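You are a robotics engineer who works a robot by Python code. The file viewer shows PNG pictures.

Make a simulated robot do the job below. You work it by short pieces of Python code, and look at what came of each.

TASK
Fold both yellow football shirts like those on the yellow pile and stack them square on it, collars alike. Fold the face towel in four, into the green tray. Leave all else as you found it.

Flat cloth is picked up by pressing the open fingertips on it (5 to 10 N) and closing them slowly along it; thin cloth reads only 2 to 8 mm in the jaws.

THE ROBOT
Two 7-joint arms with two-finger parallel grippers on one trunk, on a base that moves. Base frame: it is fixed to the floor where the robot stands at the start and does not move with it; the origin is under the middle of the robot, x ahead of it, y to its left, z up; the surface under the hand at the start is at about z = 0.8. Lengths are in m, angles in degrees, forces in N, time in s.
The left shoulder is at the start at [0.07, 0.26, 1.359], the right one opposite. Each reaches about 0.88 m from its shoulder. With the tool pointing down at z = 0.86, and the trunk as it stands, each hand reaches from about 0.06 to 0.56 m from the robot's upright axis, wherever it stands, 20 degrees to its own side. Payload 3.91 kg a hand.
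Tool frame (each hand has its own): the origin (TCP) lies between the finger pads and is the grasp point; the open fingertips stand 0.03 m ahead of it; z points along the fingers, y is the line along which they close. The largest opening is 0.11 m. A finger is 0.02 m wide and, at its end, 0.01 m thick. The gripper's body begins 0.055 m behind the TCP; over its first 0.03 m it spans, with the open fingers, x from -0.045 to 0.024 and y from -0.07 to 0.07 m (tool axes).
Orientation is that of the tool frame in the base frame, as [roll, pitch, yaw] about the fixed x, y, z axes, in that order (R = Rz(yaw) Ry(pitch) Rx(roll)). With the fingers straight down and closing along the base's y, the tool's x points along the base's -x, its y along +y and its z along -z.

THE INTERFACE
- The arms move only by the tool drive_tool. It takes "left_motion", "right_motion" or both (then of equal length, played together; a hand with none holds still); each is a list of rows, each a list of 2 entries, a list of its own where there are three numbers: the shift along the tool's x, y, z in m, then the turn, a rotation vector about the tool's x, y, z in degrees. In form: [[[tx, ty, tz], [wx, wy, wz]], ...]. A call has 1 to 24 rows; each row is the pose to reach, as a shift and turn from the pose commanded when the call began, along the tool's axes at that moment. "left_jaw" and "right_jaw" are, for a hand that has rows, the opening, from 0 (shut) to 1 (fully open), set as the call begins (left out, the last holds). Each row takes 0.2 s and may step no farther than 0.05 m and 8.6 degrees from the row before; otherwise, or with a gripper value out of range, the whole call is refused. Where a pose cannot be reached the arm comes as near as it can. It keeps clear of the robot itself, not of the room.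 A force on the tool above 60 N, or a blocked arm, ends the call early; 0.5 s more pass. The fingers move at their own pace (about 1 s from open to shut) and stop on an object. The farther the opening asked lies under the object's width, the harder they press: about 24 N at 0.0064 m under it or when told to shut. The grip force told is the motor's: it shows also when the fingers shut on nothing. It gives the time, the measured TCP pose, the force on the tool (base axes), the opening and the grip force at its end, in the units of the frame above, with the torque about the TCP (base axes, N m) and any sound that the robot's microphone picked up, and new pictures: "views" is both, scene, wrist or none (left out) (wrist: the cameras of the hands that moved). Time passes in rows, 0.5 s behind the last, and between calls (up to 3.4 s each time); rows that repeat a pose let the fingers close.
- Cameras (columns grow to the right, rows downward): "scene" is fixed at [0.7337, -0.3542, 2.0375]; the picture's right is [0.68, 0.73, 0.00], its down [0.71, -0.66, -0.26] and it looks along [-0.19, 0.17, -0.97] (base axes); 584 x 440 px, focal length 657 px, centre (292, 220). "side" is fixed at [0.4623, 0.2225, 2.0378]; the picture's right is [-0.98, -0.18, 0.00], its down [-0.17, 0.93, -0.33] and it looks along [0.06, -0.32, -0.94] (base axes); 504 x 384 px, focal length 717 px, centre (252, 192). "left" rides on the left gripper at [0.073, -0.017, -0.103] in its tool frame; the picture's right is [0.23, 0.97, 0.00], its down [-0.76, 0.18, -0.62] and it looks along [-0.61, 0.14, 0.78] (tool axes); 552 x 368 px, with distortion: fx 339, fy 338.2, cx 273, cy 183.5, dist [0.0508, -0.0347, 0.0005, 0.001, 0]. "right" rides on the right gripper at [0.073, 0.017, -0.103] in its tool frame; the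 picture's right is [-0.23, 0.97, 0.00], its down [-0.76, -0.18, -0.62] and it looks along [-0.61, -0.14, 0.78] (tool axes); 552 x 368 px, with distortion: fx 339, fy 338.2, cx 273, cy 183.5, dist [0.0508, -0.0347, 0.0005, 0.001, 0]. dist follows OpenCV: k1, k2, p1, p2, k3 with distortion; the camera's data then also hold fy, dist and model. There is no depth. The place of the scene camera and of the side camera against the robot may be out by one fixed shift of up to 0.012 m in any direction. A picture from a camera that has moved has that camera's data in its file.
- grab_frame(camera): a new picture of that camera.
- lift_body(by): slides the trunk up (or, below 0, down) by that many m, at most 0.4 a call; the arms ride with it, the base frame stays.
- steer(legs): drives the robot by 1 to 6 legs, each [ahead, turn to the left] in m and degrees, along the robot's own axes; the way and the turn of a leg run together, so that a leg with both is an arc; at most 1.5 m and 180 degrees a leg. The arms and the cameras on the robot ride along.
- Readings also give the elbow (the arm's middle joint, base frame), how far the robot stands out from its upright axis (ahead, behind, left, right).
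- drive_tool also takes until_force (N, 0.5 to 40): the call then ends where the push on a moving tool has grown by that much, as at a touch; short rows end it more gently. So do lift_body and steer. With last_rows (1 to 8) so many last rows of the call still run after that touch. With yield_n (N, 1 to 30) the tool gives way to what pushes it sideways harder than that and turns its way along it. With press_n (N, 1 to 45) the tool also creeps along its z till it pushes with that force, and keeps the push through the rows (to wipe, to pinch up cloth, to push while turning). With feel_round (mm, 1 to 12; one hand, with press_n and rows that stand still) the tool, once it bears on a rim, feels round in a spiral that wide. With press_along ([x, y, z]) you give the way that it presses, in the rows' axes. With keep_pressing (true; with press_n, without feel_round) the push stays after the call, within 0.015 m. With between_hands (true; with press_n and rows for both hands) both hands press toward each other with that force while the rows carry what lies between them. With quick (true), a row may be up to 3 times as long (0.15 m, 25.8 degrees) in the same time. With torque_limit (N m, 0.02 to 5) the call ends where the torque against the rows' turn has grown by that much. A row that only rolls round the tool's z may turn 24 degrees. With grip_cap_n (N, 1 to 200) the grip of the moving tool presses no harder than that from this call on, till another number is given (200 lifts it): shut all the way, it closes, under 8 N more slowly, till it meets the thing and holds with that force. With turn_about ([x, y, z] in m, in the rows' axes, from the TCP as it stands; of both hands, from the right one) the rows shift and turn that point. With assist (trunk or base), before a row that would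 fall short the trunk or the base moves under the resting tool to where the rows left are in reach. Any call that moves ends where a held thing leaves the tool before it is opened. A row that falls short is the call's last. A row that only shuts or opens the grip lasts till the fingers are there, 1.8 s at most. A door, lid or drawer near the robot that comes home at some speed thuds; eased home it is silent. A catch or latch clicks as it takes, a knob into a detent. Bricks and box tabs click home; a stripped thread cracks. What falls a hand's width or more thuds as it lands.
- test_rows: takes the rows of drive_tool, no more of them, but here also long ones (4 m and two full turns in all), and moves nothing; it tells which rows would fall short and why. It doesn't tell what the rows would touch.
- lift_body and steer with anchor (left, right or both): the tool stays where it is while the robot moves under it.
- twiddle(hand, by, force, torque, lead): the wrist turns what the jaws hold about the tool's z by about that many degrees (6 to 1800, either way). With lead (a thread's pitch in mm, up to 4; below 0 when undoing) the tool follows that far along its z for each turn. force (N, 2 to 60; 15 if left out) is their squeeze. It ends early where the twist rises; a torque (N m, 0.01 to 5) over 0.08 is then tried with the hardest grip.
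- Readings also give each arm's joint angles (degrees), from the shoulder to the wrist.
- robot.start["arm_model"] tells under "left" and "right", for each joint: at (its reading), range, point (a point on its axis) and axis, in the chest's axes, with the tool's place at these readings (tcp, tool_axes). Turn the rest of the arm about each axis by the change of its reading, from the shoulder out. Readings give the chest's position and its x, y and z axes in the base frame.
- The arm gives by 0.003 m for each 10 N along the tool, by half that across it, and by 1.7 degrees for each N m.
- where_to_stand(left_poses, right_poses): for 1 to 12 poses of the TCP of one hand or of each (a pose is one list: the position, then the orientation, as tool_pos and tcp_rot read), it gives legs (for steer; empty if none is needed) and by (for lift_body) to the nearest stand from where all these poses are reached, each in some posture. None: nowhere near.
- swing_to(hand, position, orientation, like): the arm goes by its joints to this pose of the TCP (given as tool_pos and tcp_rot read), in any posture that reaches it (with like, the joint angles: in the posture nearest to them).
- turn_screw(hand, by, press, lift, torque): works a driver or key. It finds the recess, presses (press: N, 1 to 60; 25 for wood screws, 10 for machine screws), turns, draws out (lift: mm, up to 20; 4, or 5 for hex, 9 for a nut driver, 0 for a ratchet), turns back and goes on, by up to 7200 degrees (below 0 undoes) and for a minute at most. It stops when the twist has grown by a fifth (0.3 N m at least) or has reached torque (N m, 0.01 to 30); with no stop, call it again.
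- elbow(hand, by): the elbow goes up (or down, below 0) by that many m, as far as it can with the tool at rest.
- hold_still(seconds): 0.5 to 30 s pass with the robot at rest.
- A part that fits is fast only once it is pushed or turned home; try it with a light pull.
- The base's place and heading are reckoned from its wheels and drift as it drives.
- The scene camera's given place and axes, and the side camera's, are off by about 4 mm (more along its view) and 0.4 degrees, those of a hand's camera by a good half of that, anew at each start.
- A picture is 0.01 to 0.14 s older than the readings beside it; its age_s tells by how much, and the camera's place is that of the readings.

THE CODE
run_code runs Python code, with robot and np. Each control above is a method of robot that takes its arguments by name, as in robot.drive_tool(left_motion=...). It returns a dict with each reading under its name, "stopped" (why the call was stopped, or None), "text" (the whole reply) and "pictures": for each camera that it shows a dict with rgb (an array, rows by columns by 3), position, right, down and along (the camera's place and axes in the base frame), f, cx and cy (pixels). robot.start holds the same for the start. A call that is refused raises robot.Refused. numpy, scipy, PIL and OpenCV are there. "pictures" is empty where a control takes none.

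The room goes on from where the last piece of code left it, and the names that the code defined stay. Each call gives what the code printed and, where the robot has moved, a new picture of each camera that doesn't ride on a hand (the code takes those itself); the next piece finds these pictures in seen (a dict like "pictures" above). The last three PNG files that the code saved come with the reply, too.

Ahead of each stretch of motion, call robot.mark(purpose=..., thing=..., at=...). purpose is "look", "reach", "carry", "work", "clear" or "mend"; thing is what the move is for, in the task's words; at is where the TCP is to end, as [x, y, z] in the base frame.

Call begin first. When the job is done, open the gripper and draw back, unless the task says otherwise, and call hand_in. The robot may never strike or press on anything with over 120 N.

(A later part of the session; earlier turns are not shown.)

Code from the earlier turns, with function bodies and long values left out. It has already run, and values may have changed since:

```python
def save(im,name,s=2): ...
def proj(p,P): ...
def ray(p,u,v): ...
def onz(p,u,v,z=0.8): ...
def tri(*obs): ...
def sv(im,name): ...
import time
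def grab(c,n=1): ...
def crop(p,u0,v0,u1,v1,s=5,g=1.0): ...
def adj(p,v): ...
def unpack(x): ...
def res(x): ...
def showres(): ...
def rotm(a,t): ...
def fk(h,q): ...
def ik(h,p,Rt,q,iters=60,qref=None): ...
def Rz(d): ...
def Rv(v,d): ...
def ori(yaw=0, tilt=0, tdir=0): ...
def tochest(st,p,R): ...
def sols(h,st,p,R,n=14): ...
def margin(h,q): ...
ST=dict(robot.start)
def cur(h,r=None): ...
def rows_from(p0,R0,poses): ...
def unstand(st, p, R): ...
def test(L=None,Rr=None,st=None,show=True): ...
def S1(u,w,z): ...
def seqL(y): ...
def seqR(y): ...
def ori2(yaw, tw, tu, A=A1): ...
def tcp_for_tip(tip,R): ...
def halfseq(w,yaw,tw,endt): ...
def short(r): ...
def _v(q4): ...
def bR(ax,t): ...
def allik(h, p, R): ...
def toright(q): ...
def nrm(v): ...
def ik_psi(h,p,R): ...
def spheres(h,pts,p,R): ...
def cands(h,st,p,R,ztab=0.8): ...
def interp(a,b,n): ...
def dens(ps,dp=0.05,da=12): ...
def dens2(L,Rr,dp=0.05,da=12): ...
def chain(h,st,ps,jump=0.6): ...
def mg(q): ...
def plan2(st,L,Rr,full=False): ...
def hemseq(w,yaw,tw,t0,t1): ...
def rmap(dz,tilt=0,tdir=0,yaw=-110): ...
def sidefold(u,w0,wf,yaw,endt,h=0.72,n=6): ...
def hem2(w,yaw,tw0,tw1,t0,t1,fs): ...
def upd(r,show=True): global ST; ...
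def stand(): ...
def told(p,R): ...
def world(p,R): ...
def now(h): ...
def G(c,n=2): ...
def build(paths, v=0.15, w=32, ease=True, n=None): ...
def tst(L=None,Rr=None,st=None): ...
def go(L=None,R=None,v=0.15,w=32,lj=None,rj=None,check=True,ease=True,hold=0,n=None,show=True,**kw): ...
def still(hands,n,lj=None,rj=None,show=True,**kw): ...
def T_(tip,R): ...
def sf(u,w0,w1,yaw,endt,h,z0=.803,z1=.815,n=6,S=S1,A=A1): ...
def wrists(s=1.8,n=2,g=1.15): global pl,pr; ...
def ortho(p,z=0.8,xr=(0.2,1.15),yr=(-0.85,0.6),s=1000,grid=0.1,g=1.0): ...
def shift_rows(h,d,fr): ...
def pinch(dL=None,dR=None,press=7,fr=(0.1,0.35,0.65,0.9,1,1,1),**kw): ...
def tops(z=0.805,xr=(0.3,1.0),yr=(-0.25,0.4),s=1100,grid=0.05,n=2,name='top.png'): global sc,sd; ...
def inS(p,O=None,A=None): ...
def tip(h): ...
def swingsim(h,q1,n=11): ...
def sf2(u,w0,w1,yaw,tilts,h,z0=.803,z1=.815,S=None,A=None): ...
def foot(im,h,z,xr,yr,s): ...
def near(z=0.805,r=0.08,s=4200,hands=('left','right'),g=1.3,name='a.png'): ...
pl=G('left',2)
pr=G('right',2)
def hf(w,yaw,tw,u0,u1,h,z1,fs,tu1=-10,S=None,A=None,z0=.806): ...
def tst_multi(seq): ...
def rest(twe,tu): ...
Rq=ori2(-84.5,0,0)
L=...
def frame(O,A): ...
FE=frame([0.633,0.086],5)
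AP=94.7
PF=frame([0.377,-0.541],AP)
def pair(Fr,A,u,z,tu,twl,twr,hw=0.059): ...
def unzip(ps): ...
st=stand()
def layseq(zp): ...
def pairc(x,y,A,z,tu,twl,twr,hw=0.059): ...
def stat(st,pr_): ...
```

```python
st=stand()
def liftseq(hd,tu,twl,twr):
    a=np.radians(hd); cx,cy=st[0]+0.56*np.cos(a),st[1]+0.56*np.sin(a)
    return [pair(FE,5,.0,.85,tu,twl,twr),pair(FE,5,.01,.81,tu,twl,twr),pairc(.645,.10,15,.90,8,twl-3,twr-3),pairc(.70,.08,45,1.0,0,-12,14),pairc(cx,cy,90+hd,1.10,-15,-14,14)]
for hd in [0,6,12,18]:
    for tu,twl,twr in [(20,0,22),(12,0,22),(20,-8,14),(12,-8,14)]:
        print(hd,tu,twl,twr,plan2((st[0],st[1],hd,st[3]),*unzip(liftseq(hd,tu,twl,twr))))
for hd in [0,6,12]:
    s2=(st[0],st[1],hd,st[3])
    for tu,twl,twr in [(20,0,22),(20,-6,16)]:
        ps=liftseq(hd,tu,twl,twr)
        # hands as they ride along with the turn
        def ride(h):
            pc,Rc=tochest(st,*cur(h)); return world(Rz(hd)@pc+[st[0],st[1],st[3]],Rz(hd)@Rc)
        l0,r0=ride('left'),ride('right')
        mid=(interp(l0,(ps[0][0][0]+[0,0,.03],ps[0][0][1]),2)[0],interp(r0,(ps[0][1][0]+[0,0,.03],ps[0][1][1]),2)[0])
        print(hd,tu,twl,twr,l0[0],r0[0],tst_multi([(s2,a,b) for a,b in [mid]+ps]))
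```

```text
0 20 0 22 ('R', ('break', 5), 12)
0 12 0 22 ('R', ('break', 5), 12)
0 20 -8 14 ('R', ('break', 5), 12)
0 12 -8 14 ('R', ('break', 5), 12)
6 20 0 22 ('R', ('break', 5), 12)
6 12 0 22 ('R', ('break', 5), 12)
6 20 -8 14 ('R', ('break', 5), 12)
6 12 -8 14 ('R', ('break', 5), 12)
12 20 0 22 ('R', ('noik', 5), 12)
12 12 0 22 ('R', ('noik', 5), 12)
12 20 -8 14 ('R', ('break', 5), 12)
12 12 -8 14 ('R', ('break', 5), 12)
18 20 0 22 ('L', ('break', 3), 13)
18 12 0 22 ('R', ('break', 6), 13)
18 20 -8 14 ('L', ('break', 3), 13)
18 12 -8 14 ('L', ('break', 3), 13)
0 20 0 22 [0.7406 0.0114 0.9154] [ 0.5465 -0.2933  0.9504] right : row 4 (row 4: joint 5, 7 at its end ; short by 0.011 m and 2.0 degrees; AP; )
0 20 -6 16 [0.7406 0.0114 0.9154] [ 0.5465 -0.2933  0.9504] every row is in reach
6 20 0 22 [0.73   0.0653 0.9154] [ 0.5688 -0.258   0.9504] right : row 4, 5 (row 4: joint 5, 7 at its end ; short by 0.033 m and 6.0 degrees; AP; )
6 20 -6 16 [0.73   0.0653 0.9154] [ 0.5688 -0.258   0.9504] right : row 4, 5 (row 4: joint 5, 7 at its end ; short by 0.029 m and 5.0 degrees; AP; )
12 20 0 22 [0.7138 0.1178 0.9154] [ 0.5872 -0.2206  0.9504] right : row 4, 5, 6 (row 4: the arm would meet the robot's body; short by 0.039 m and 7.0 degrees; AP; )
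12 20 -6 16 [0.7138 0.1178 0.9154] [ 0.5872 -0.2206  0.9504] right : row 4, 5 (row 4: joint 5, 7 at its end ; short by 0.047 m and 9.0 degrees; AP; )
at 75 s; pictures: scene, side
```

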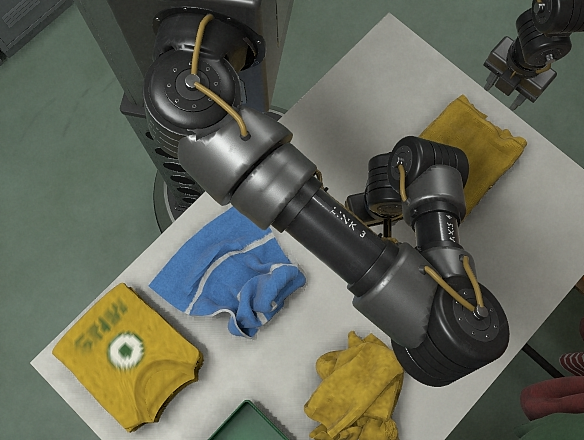

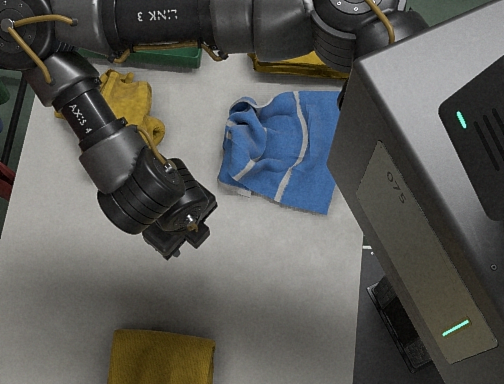

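```python
robot.mark(purpose='reach',thing='folded yellow shirt: fold edge',at=[0.69,0.09,0.84])
r=upd(robot.steer(legs=[[0,-34]]))
st=stand()
wrists(2); tops(z=0.815,xr=(0.45,0.8),yr=(0.0,0.36),s=2000)
for tu,twl,twr in [(20,-6,16),(20,-10,12),(25,-6,16)]:
  for tw2 in [(-9,13),(-18,4)]:
    ps=liftseq(st[2],tu,twl,twr); ps[2]=pairc(.65,.10,15,.90,8,*tw2)
    mid=(interp(now('left'),(ps[0][0][0]+[0,0,.03],ps[0][0][1]),2)[0],interp(now('right'),(ps[0][1][0]+[0,0,.03],ps[0][1][1]),2)[0])
    print(tu,twl,twr,tw2,tst(*unzip([mid]+ps)))
```

```text
t 77.6 stopped: None [] base [0.2131, -0.064, 1.5] zc 1.3551
   L [0.7371, 0.0226, 0.9153] [180.0, -0.1, 60.8] F [-0.1, -0.5, -0.3] op 0.0492 g 0.1 q [78, 6, -107, 76, -70, -8, 40]
   R [0.548, -0.2856, 0.9505] [-179.9, -0.2, -64.7] F [-0.3, 0.6, 0.2] op 0.0462 g 0.0 q [81, 33, -117, 134, -71, -28, 74]
20 -6 16 (-9, 13) every row is in reach
20 -6 16 (-18, 4) every row is in reach
20 -10 12 (-9, 13) every row is in reach
20 -10 12 (-18, 4) every row is in reach
25 -6 16 (-9, 13) every row is in reach
25 -6 16 (-18, 4) every row is in reach
at 78 s; pictures: scene, side, wr.png, top.png
```

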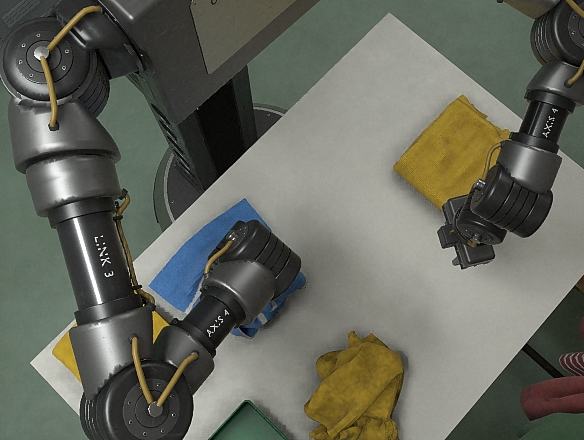

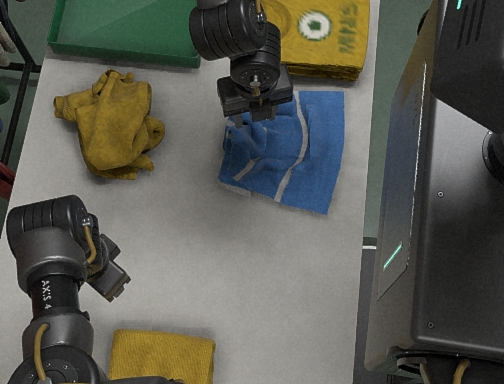

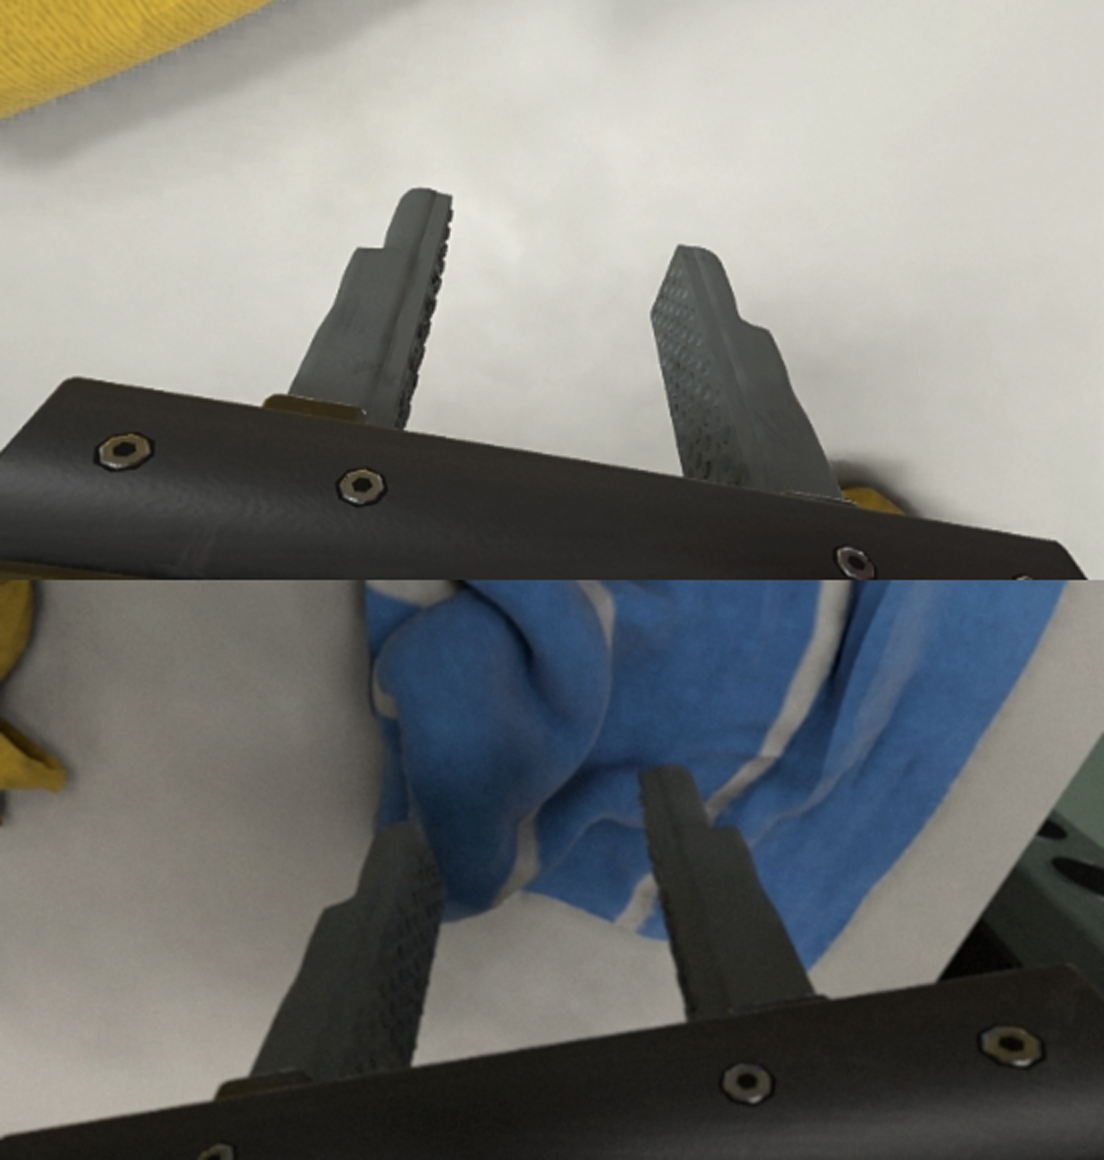

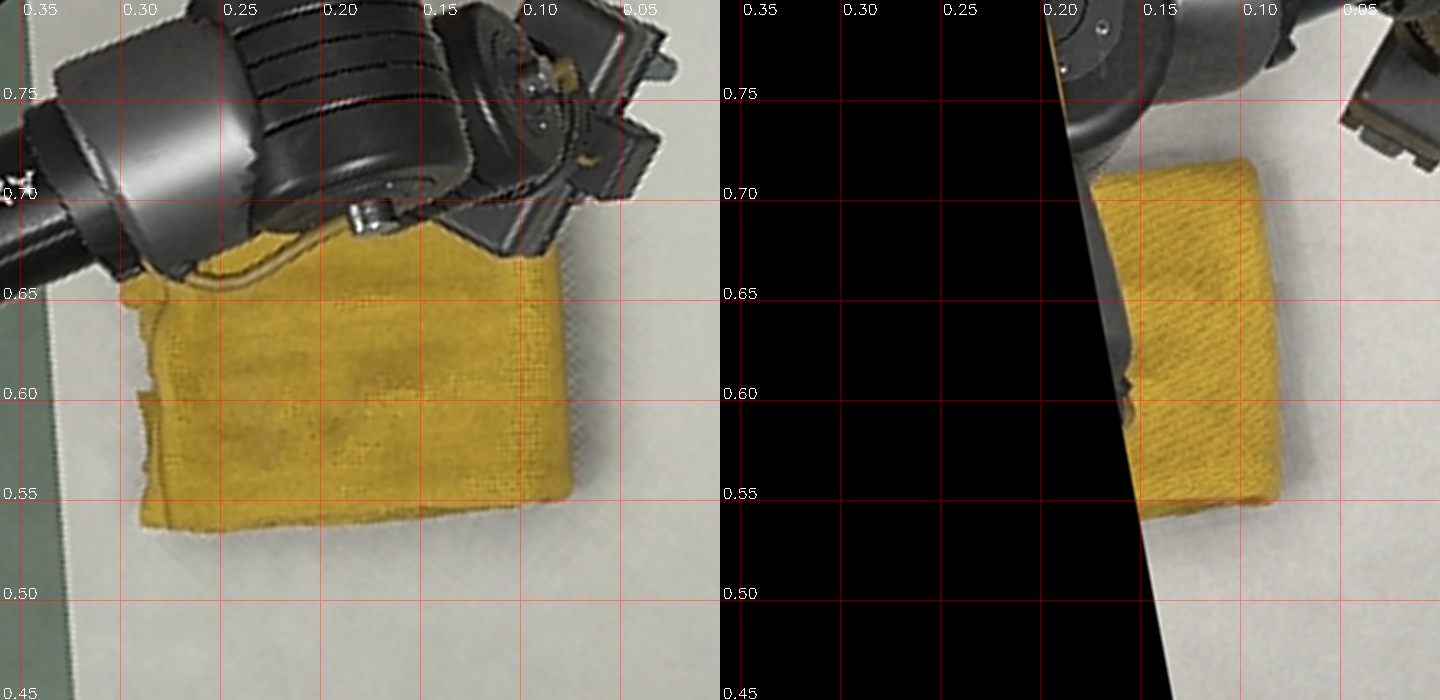

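```python
print('stR',onz(pr,625/2,(925-580)/2,0.803),'exp .4942 -.4087')
FE=frame([0.633,0.082],4.5)
tu,twl,twr=30,-8,13
ps=[pair(FE,4.5,.004,.845,tu,twl,twr),pair(FE,4.5,.012,.815,tu,twl,twr),pairc(.65,.10,15,.90,12,-12,10),pairc(.70,.08,45,1.0,0,-12,14),pairc(.775,-.05,91.5,1.10,-15,-14,14)]
l0,r0=now('left'),now('right')
midL=interp(l0,(ps[0][0][0]+[0,-.02,.04],ps[0][0][1]),2)[0]; midR=interp(r0,(ps[0][1][0]+[0,-.02,.06],ps[0][1][1]),2)[0]
print(tst(*unzip([(midL,midR)]+ps)))
r=go([midL,ps[0][0]],[midR,ps[0][1]],v=0.2,w=38,lj=0.47,rj=0.47)
wrists(2); near(z=0.812)
```

```text
stR [ 0.4929 -0.1839  0.803 ] exp .4942 -.4087
every row is in reach
t 81.6 stopped: None ["left joints allow a turn about the tool's z of: [160.0, -180.0]", "right joints allow a turn about the tool's z of: [90.0, -360.0]"] base [0.2131, -0.064, 1.5] zc 1.3547
   L [0.6952, 0.0721, 0.871] [-149.8, 6.8, 8.0] F [-0.1, -0.4, 0.0] op 0.0521 g 0.0 q [78, -16, -139, 56, -76, 16, -11]
   R [0.5663, 0.0638, 0.8704] [149.5, 11.3, 177.7] F [-0.9, -0.9, -0.1] op 0.0521 g 0.1 q [52, 4, -100, 98, -39, -46, 155]
at 82 s; pictures: scene, side, wr.png, a.png
```

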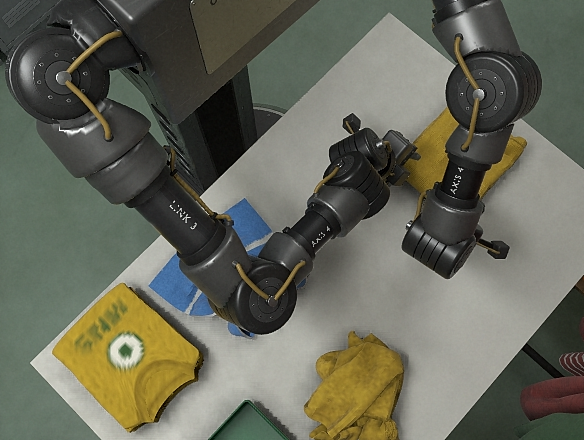

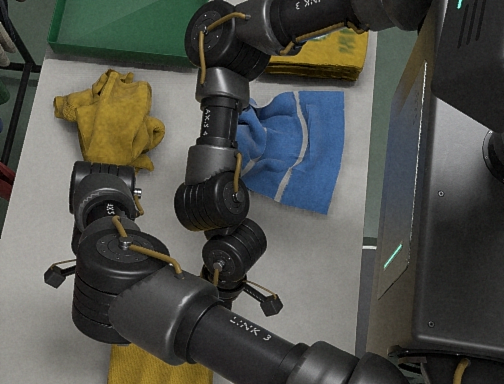

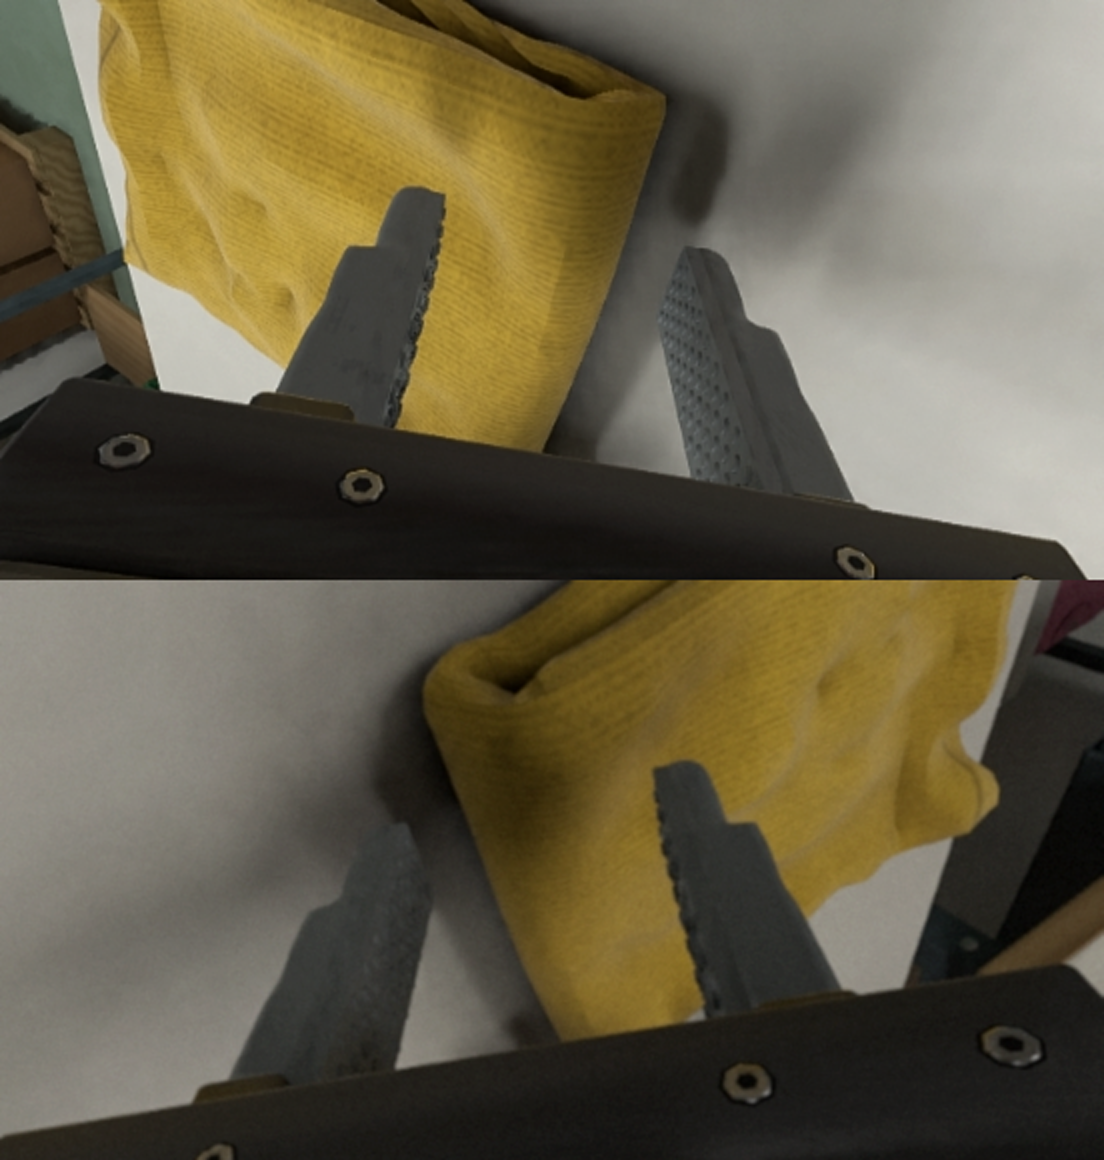

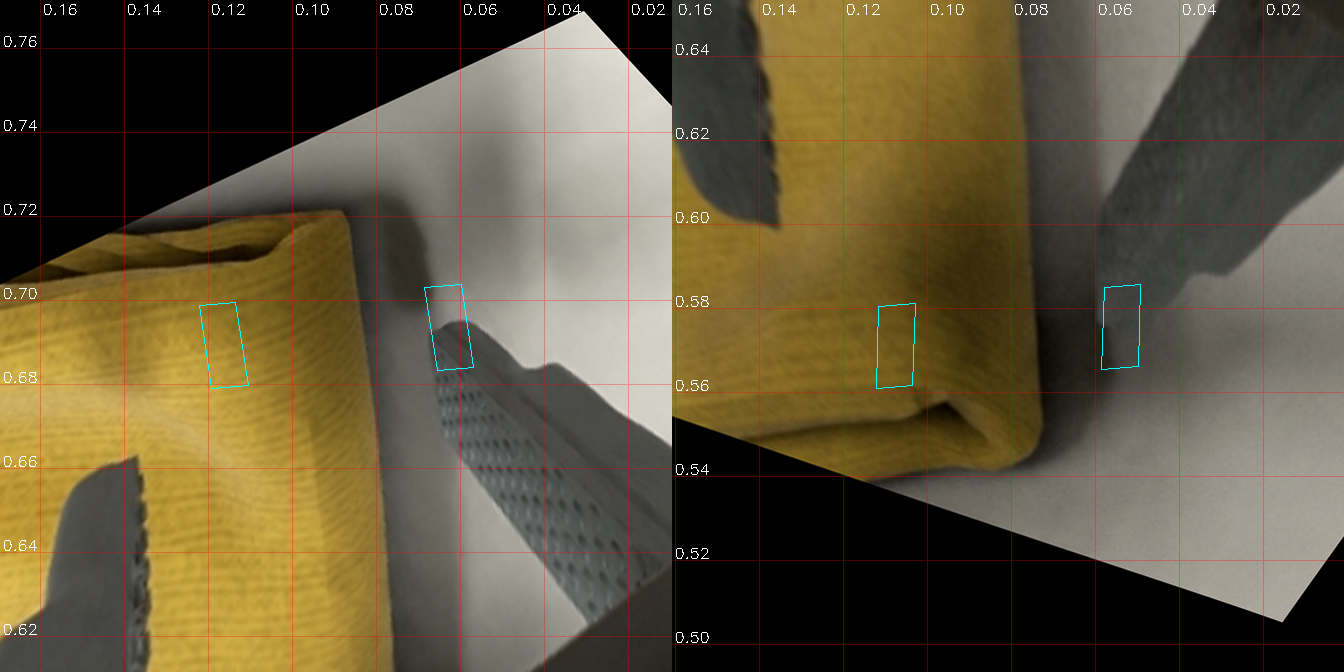

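```python
a,b=pair(FE,4.5,.010,.828,tu,twl,twr),pair(FE,4.5,.017,.821,tu,twl,twr)
r=go([a[0],b[0]],[a[1],b[1]],n=3,hold=3,press_n=5)
print(tip('left'),tip('right'))
wrists(2)
```

```text
t 83.5 stopped: None ["left joints allow a turn about the tool's z of: [160.0, -190.0]", "right joints allow a turn about the tool's z of: [100.0, -360.0]"] base [0.2131, -0.064, 1.5] zc 1.3547
   L [0.6936, 0.0872, 0.8448] [-149.8, 7.0, 8.0] F [-0.9, -1.6, 3.7] op 0.0521 g 0.1 q [74, -15, -142, 53, -74, 16, -13]
   R [0.5662, 0.0773, 0.8451] [149.4, 11.3, 177.2] F [-0.3, -4.3, 4.3] op 0.0521 g 0.1 q [49, 2, -102, 92, -34, -45, 150]
[0.6896 0.1045 0.8191] [0.5733 0.0941 0.8198]
at 86 s; pictures: scene, side, wr.png
```

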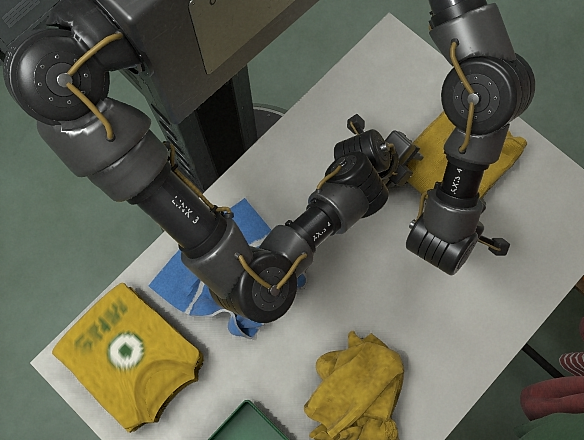

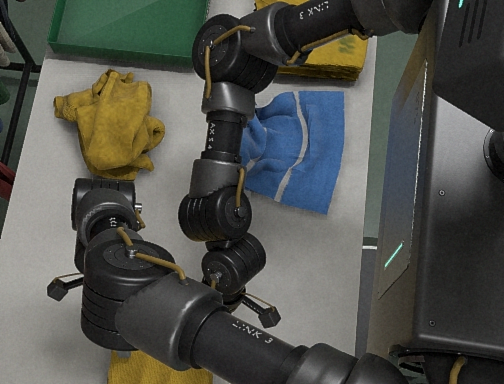

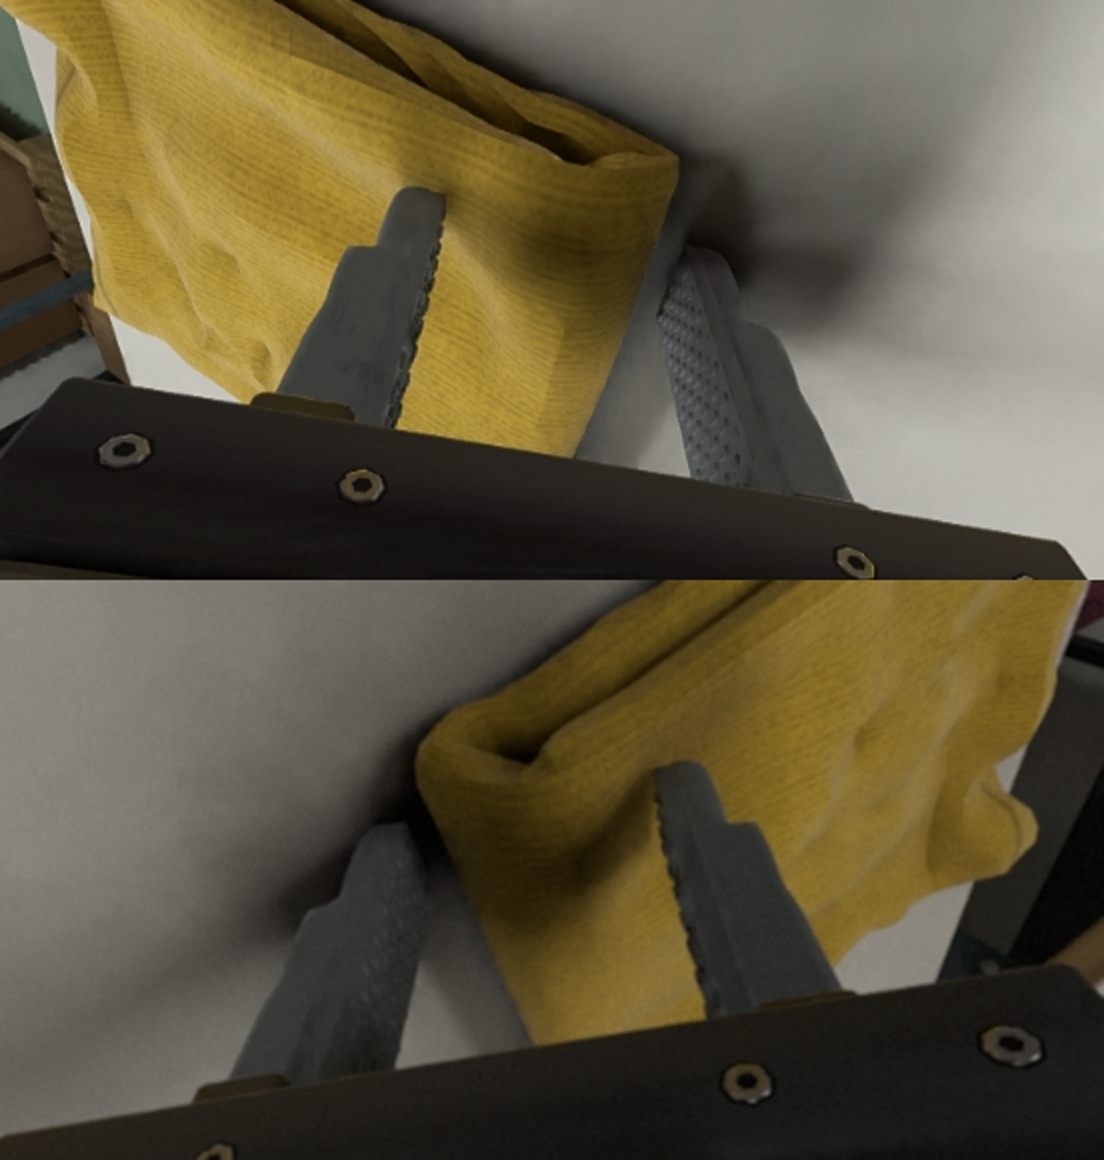

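```python
ue=FE(1,0,0)-FE(0,0,0)
robot.mark(purpose='work',thing='folded yellow shirt: grip the fold edge',at=[0.69,0.103,0.836])
d=0.012*ue+[0,0,-0.0048]
r=upd(robot.drive_tool(left_motion=shift_rows('left',d,(0.9,1)),right_motion=shift_rows('right',d,(0.9,1)),left_jaw=0.29,right_jaw=0.29))
wrists(2)
d=0.005*ue+[0,0,-0.0045]
r=upd(robot.drive_tool(left_motion=shift_rows('left',d,(0.9,1,1,1,1)),right_motion=shift_rows('right',d,(0.9,1,1,1,1)),left_jaw=0,right_jaw=0))
import shutil; shutil.copy('wr.png','a.png')
wrists(2)
```

```text
t 88.2 stopped: None ["left joints allow a turn about the tool's z of: [160.0, -190.0]", "right joints allow a turn about the tool's z of: [100.0, -360.0]"] base [0.2131, -0.064, 1.5] zc 1.3556
   L [0.6925, 0.1, 0.8392] [-149.8, 7.1, 7.9] F [-2.0, -2.4, 4.4] op 0.0294 g 0.0 q [73, -13, -139, 52, -75, 12, -15]
   R [0.5651, 0.0913, 0.8401] [149.1, 11.3, 177.1] F [-0.3, 0.8, 1.6] op 0.0317 g 0.1 q [49, 1, -102, 89, -32, -44, 148]
t 89.9 stopped: None ["left joints allow a turn about the tool's z of: [160.0, -190.0]", "right joints allow a turn about the tool's z of: [100.0, -360.0]"] base [0.2131, -0.064, 1.5] zc 1.3556
   L [0.6918, 0.1062, 0.8366] [-149.1, 6.8, 8.2] F [-0.9, 0.2, 6.2] op 0.0079 g 22.9 q [72, -12, -139, 52, -75, 12, -14]
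   R [0.5644, 0.096, 0.8367] [148.8, 11.3, 177.1] F [-1.1, -1.1, 5.3] op 0.0083 g 23.3 q [48, 0, -102, 88, -31, -44, 147]
at 93 s; pictures: scene, side, a.png, wr.png
```

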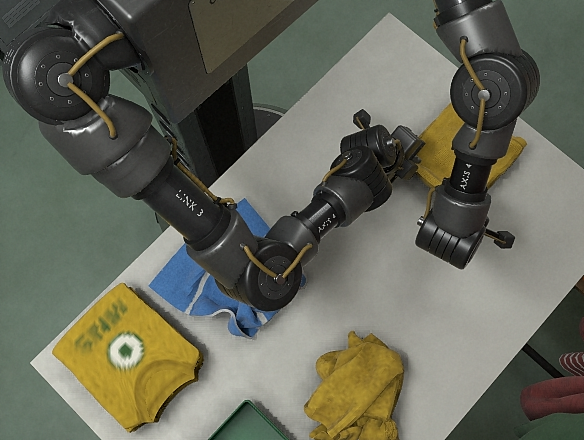

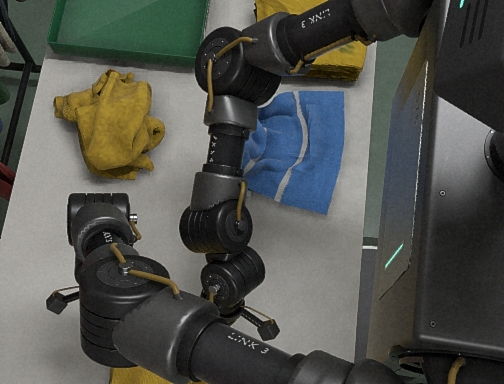

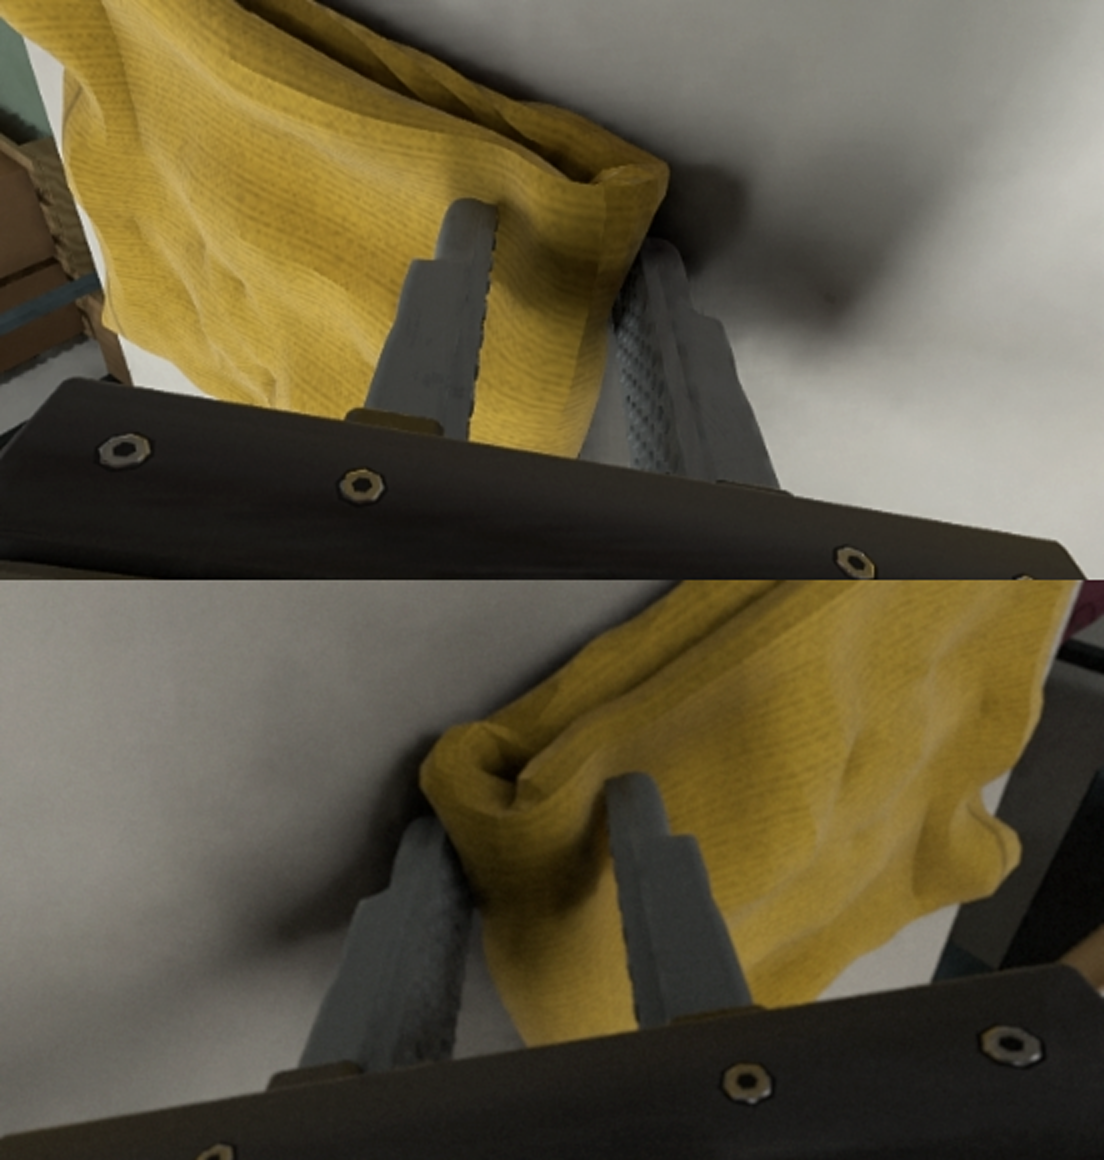

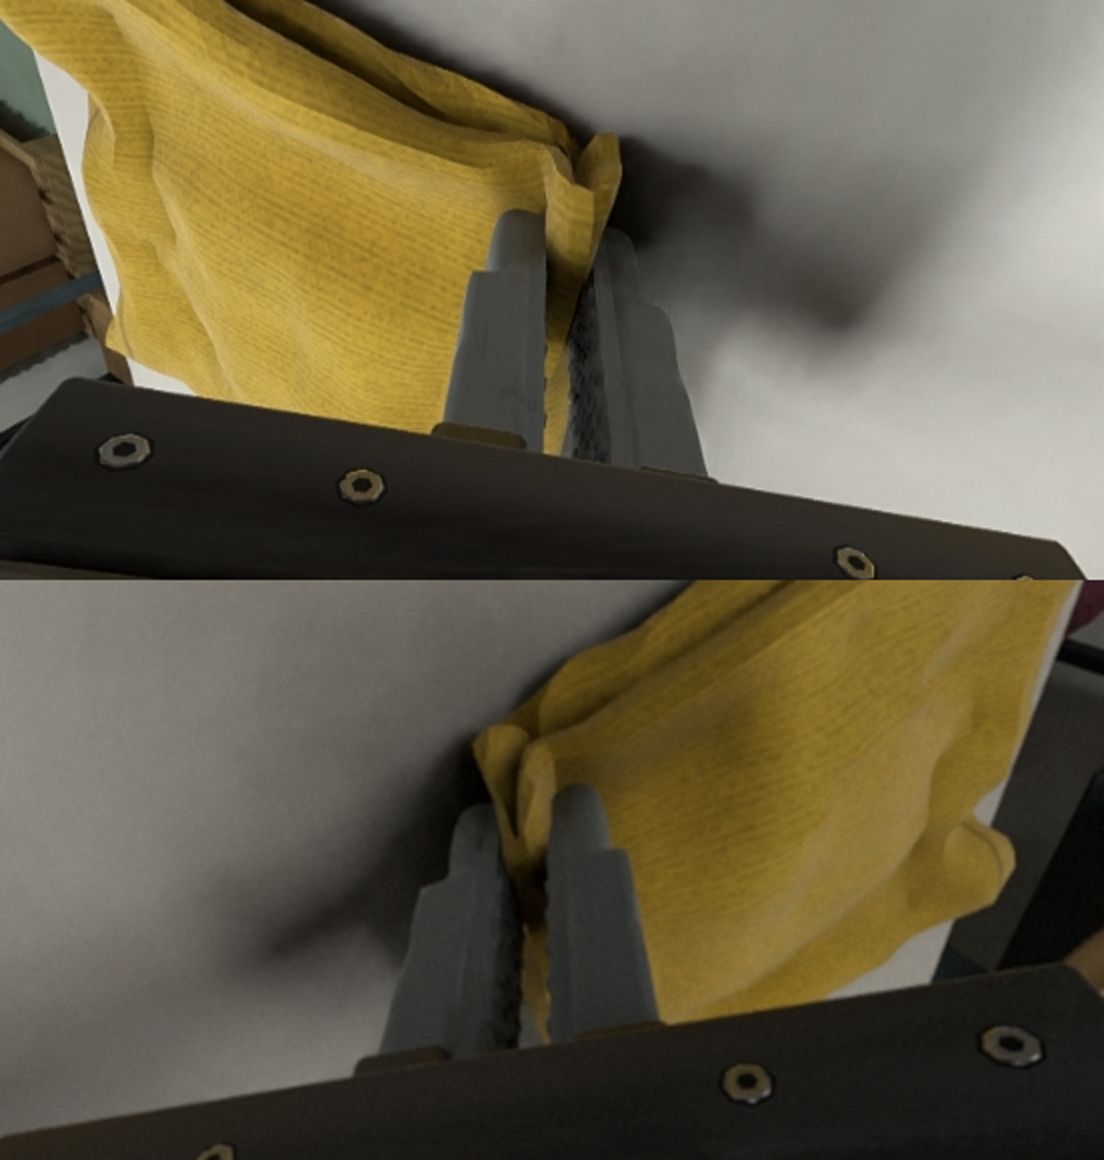

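```python
tl_,tr_=tip('left'),tip('right'); print(tl_,tr_,np.linalg.norm(tl_-tr_))
hw=np.linalg.norm(tl_-tr_)/2; c=(tl_+tr_)/2
ps=[pairc(c[0],c[1]+.005,6,.85,24,-9,12,hw),pairc(.645,.125,15,.92,12,-12,10,hw),pairc(.69,.10,42,1.02,0,-12,12,hw),pairc(.745,.02,72,1.085,-8,-13,13,hw),pairc(.77,-.05,91.5,1.10,-12,-13,13,hw)]
print(tst(*unzip(ps)))
robot.mark(purpose='carry',thing='folded yellow shirt to the pile',at=[0.385,-0.48,0.885])
r=go(*unzip(ps),v=0.14,w=28)
wrists(2)
```

```text
[0.6876 0.1238 0.811 ] [0.5713 0.1131 0.8115] 0.11678641839975579
every row is in reach
t 102.1 stopped: None ["left joints allow a turn about the tool's z of: [270.0, -90.0]", "right joints allow a turn about the tool's z of: [90.0, -270.0]"] base [0.2131, -0.064, 1.5] zc 1.354
   L [0.7619, 0.0141, 1.1263] [167.7, 13.2, 88.3] F [-0.4, -0.8, -0.7] op 0.0073 g 21.3 q [98, 18, -96, 102, -70, -4, 82]
   R [0.7644, -0.1175, 1.1269] [-168.0, 12.2, -86.3] F [-0.6, 0.9, -0.4] op 0.0076 g 22.2 q [104, 18, -105, 103, -63, -1, 85]
at 105 s; pictures: scene, side, wr.png
```

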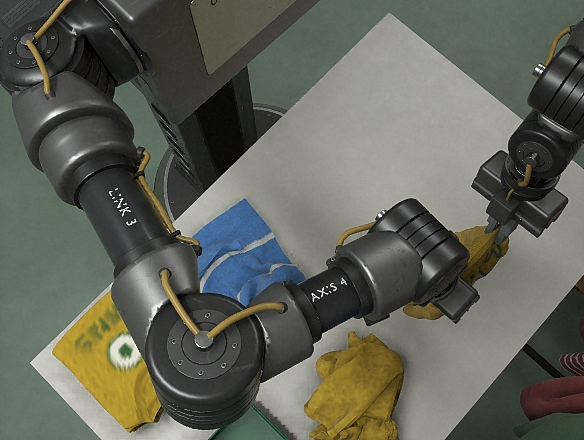

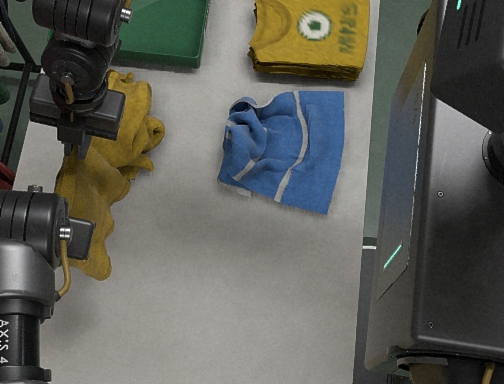

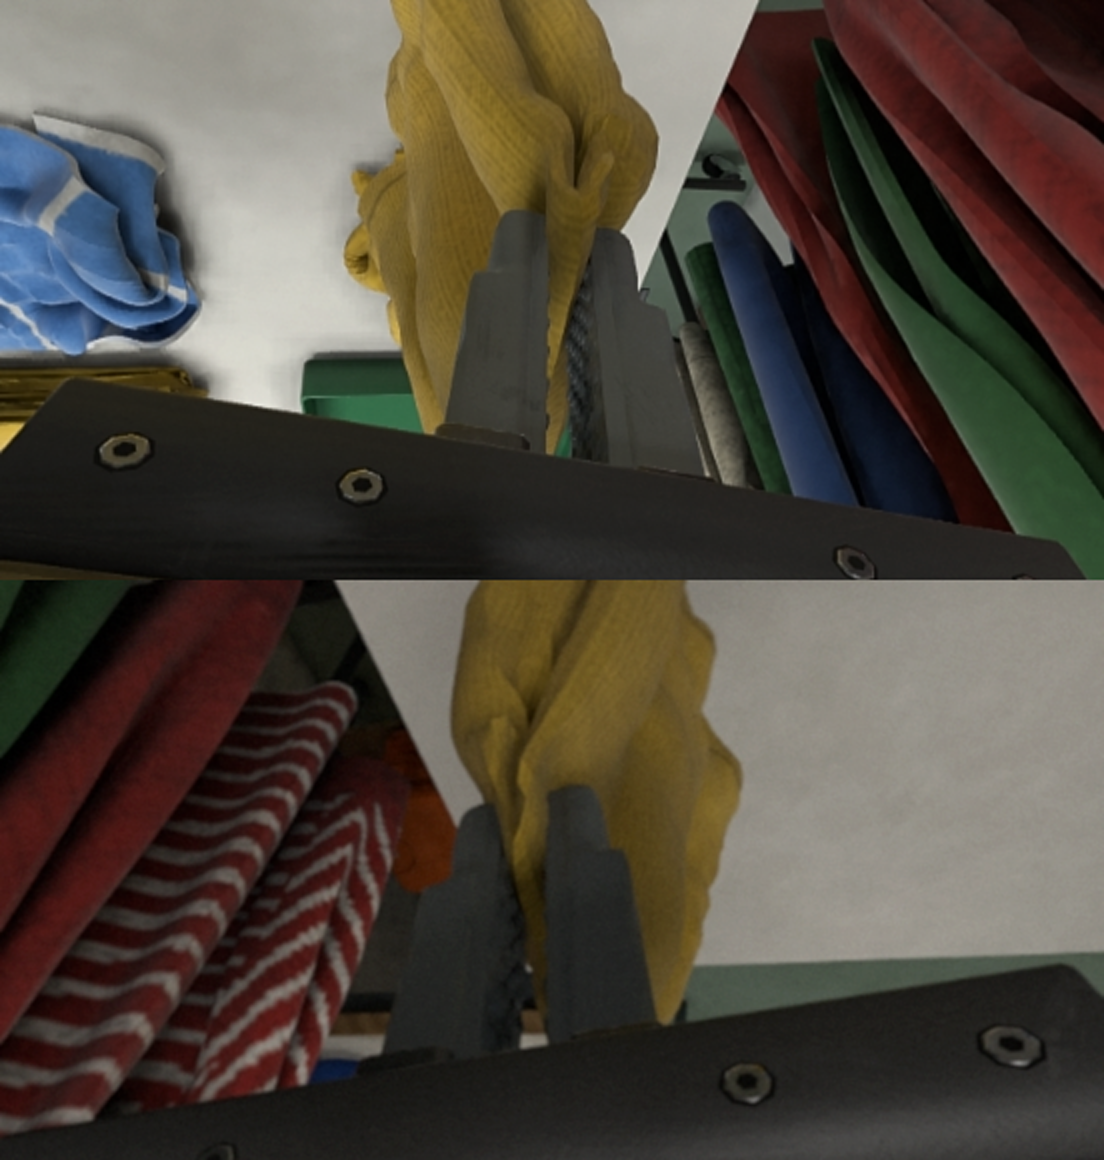

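```python
print(ST['time_s'], ST['left_tool_pos'], ST['right_tool_pos'], ST['robot x, y, heading'])
sc=G('scene',3); sd=G('side',3)
sv(np.hstack([crop(sc,370,170,560,380,4,1.3),crop(sd,20,90,190,300,4,1.5)]),'a.png')
pl=G('left',2); pr=G('right',2)
save(np.vstack([pl['rgb'],pr['rgb']]),'wr.png',1.6)
def simlegs(legs,st=None,n=4):
    x,y,h=(st or stand())[:3]; out=[]
    for d,t in legs:
        for k in range(n):
            dh=t/n; c=d/n*np.sinc(np.radians(dh)/2/np.pi); x+=c*np.cos(np.radians(h+dh/2)); y+=c*np.sin(np.radians(h+dh/2)); h+=dh; out.append((x,y,h))
    return np.array(out)
for legs in [[[-0.16,68],[-0.43,0],[0,-65]],[[-0.2,80],[-0.28,0],[-0.14,-77]]]:
    S=simlegs(legs); print(legs)
    for x,y,h in S[1::2]:
        a=np.radians(h); print('  base %.3f %.3f %.0f'%(x,y,h),'hands %.2f %.2f'%(x+.555*np.cos(a),y+.555*np.sin(a)),'column corner x %.3f'%(x-.056*np.cos(a)+.115*abs(np.sin(a))))
print(ST['left_elbow'],ST['right_elbow'],ST['stands out'])
```

```text
102.1 [0.7619, 0.0141, 1.1263] [0.7644, -0.1175, 1.1269] [0.2131, -0.064, 1.5]
[[-0.16, 68], [-0.43, 0], [0, -65]]
  base 0.144 -0.087 36 hands 0.60 0.24 column corner x 0.165
  base 0.096 -0.149 70 hands 0.29 0.37 column corner x 0.184
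  base 0.021 -0.351 70 hands 0.22 0.17 column corner x 0.109
  base -0.055 -0.552 70 hands 0.14 -0.03 column corner x 0.034
  base -0.055 -0.552 37 hands 0.39 -0.22 column corner x -0.030
  base -0.055 -0.552 4 hands 0.50 -0.51 column corner x -0.101
[[-0.2, 80], [-0.28, 0], [-0.14, -77]]
  base 0.128 -0.098 42 hands 0.54 0.27 column corner x 0.162
  base 0.081 -0.184 82 hands 0.16 0.37 column corner x 0.186
  base 0.060 -0.322 82 hands 0.14 0.23 column corner x 0.166
  base 0.039 -0.461 82 hands 0.12 0.09 column corner x 0.145
  base 0.008 -0.521 43 hands 0.41 -0.14 column corner x 0.045
  base -0.055 -0.549 4 hands 0.50 -0.51 column corner x -0.102
[0.645, 0.3, 1.399] [0.659, -0.399, 1.432] [0.59, 0.28, 0.41, 0.41]
at 105 s; pictures: a.png, wr.png
```

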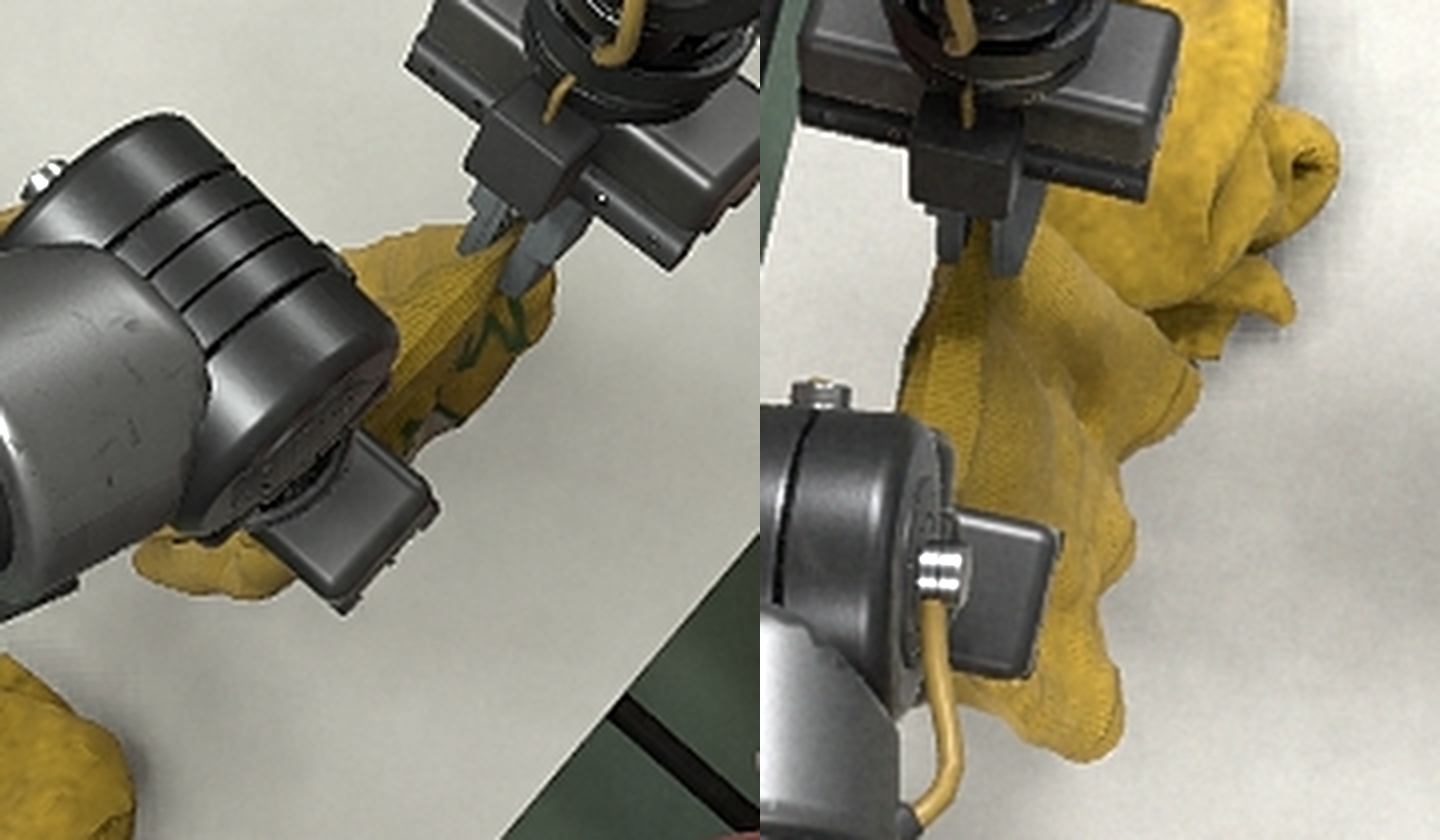

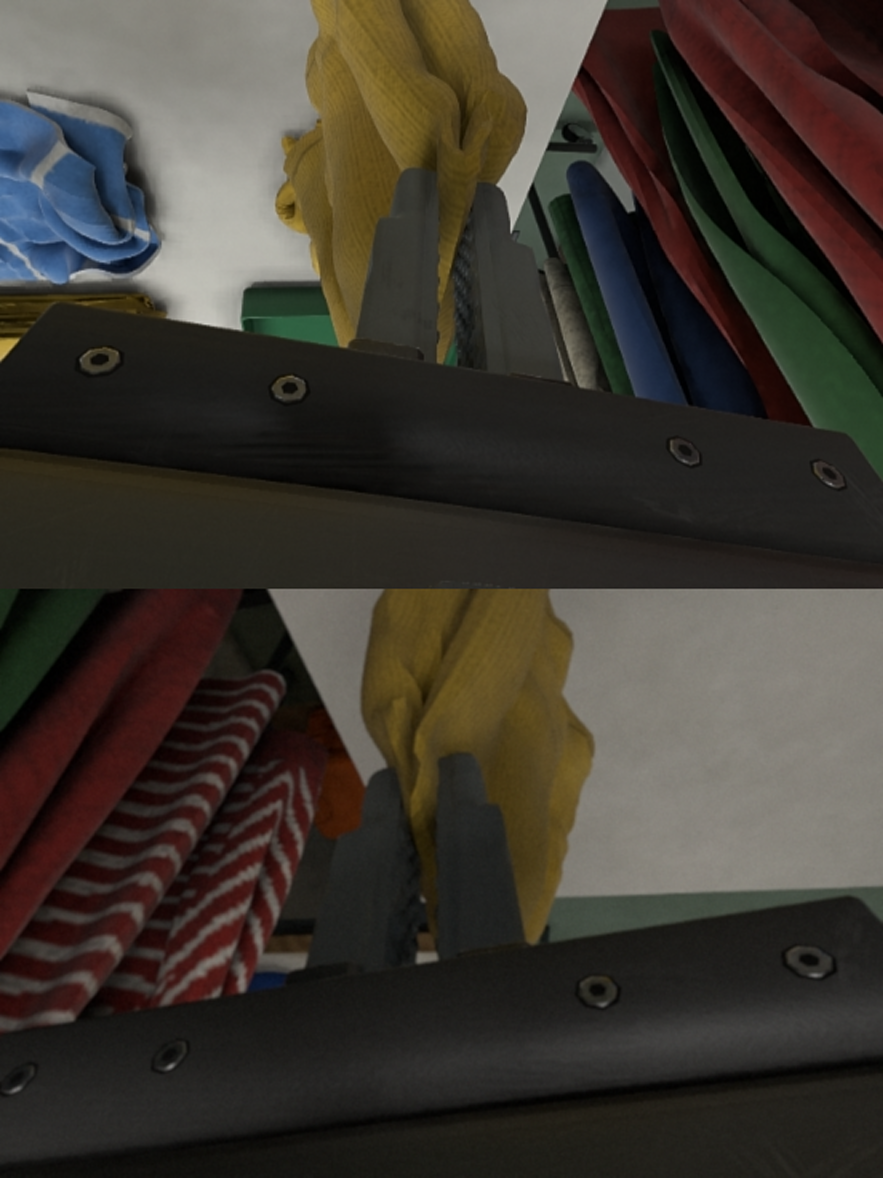

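```python
legs=[[-0.16,70],[-0.44,0],[0,-67]]
print(simlegs(legs)[-1])
t=time.time()
r=upd(robot.steer(legs=legs)); print(time.time()-t)
wrists(2)
```

```text
[-0.0416 -0.5682  4.5   ]
t 114.5 stopped: None [] base [-0.0473, -0.5715, 6.0] zc 1.3541
   L [0.4889, -0.4552, 1.1264] [167.8, 13.4, 92.6] F [-0.1, -1.4, -0.5] op 0.0073 g 21.0 q [97, 18, -96, 102, -70, -4, 81]
   R [0.5018, -0.5858, 1.1269] [-168.0, 12.6, -82.1] F [-0.3, 0.4, 0.0] op 0.0073 g 21.6 q [103, 18, -105, 104, -63, -1, 85]
237.0794198513031
at 117 s; pictures: scene, side, wr.png
```

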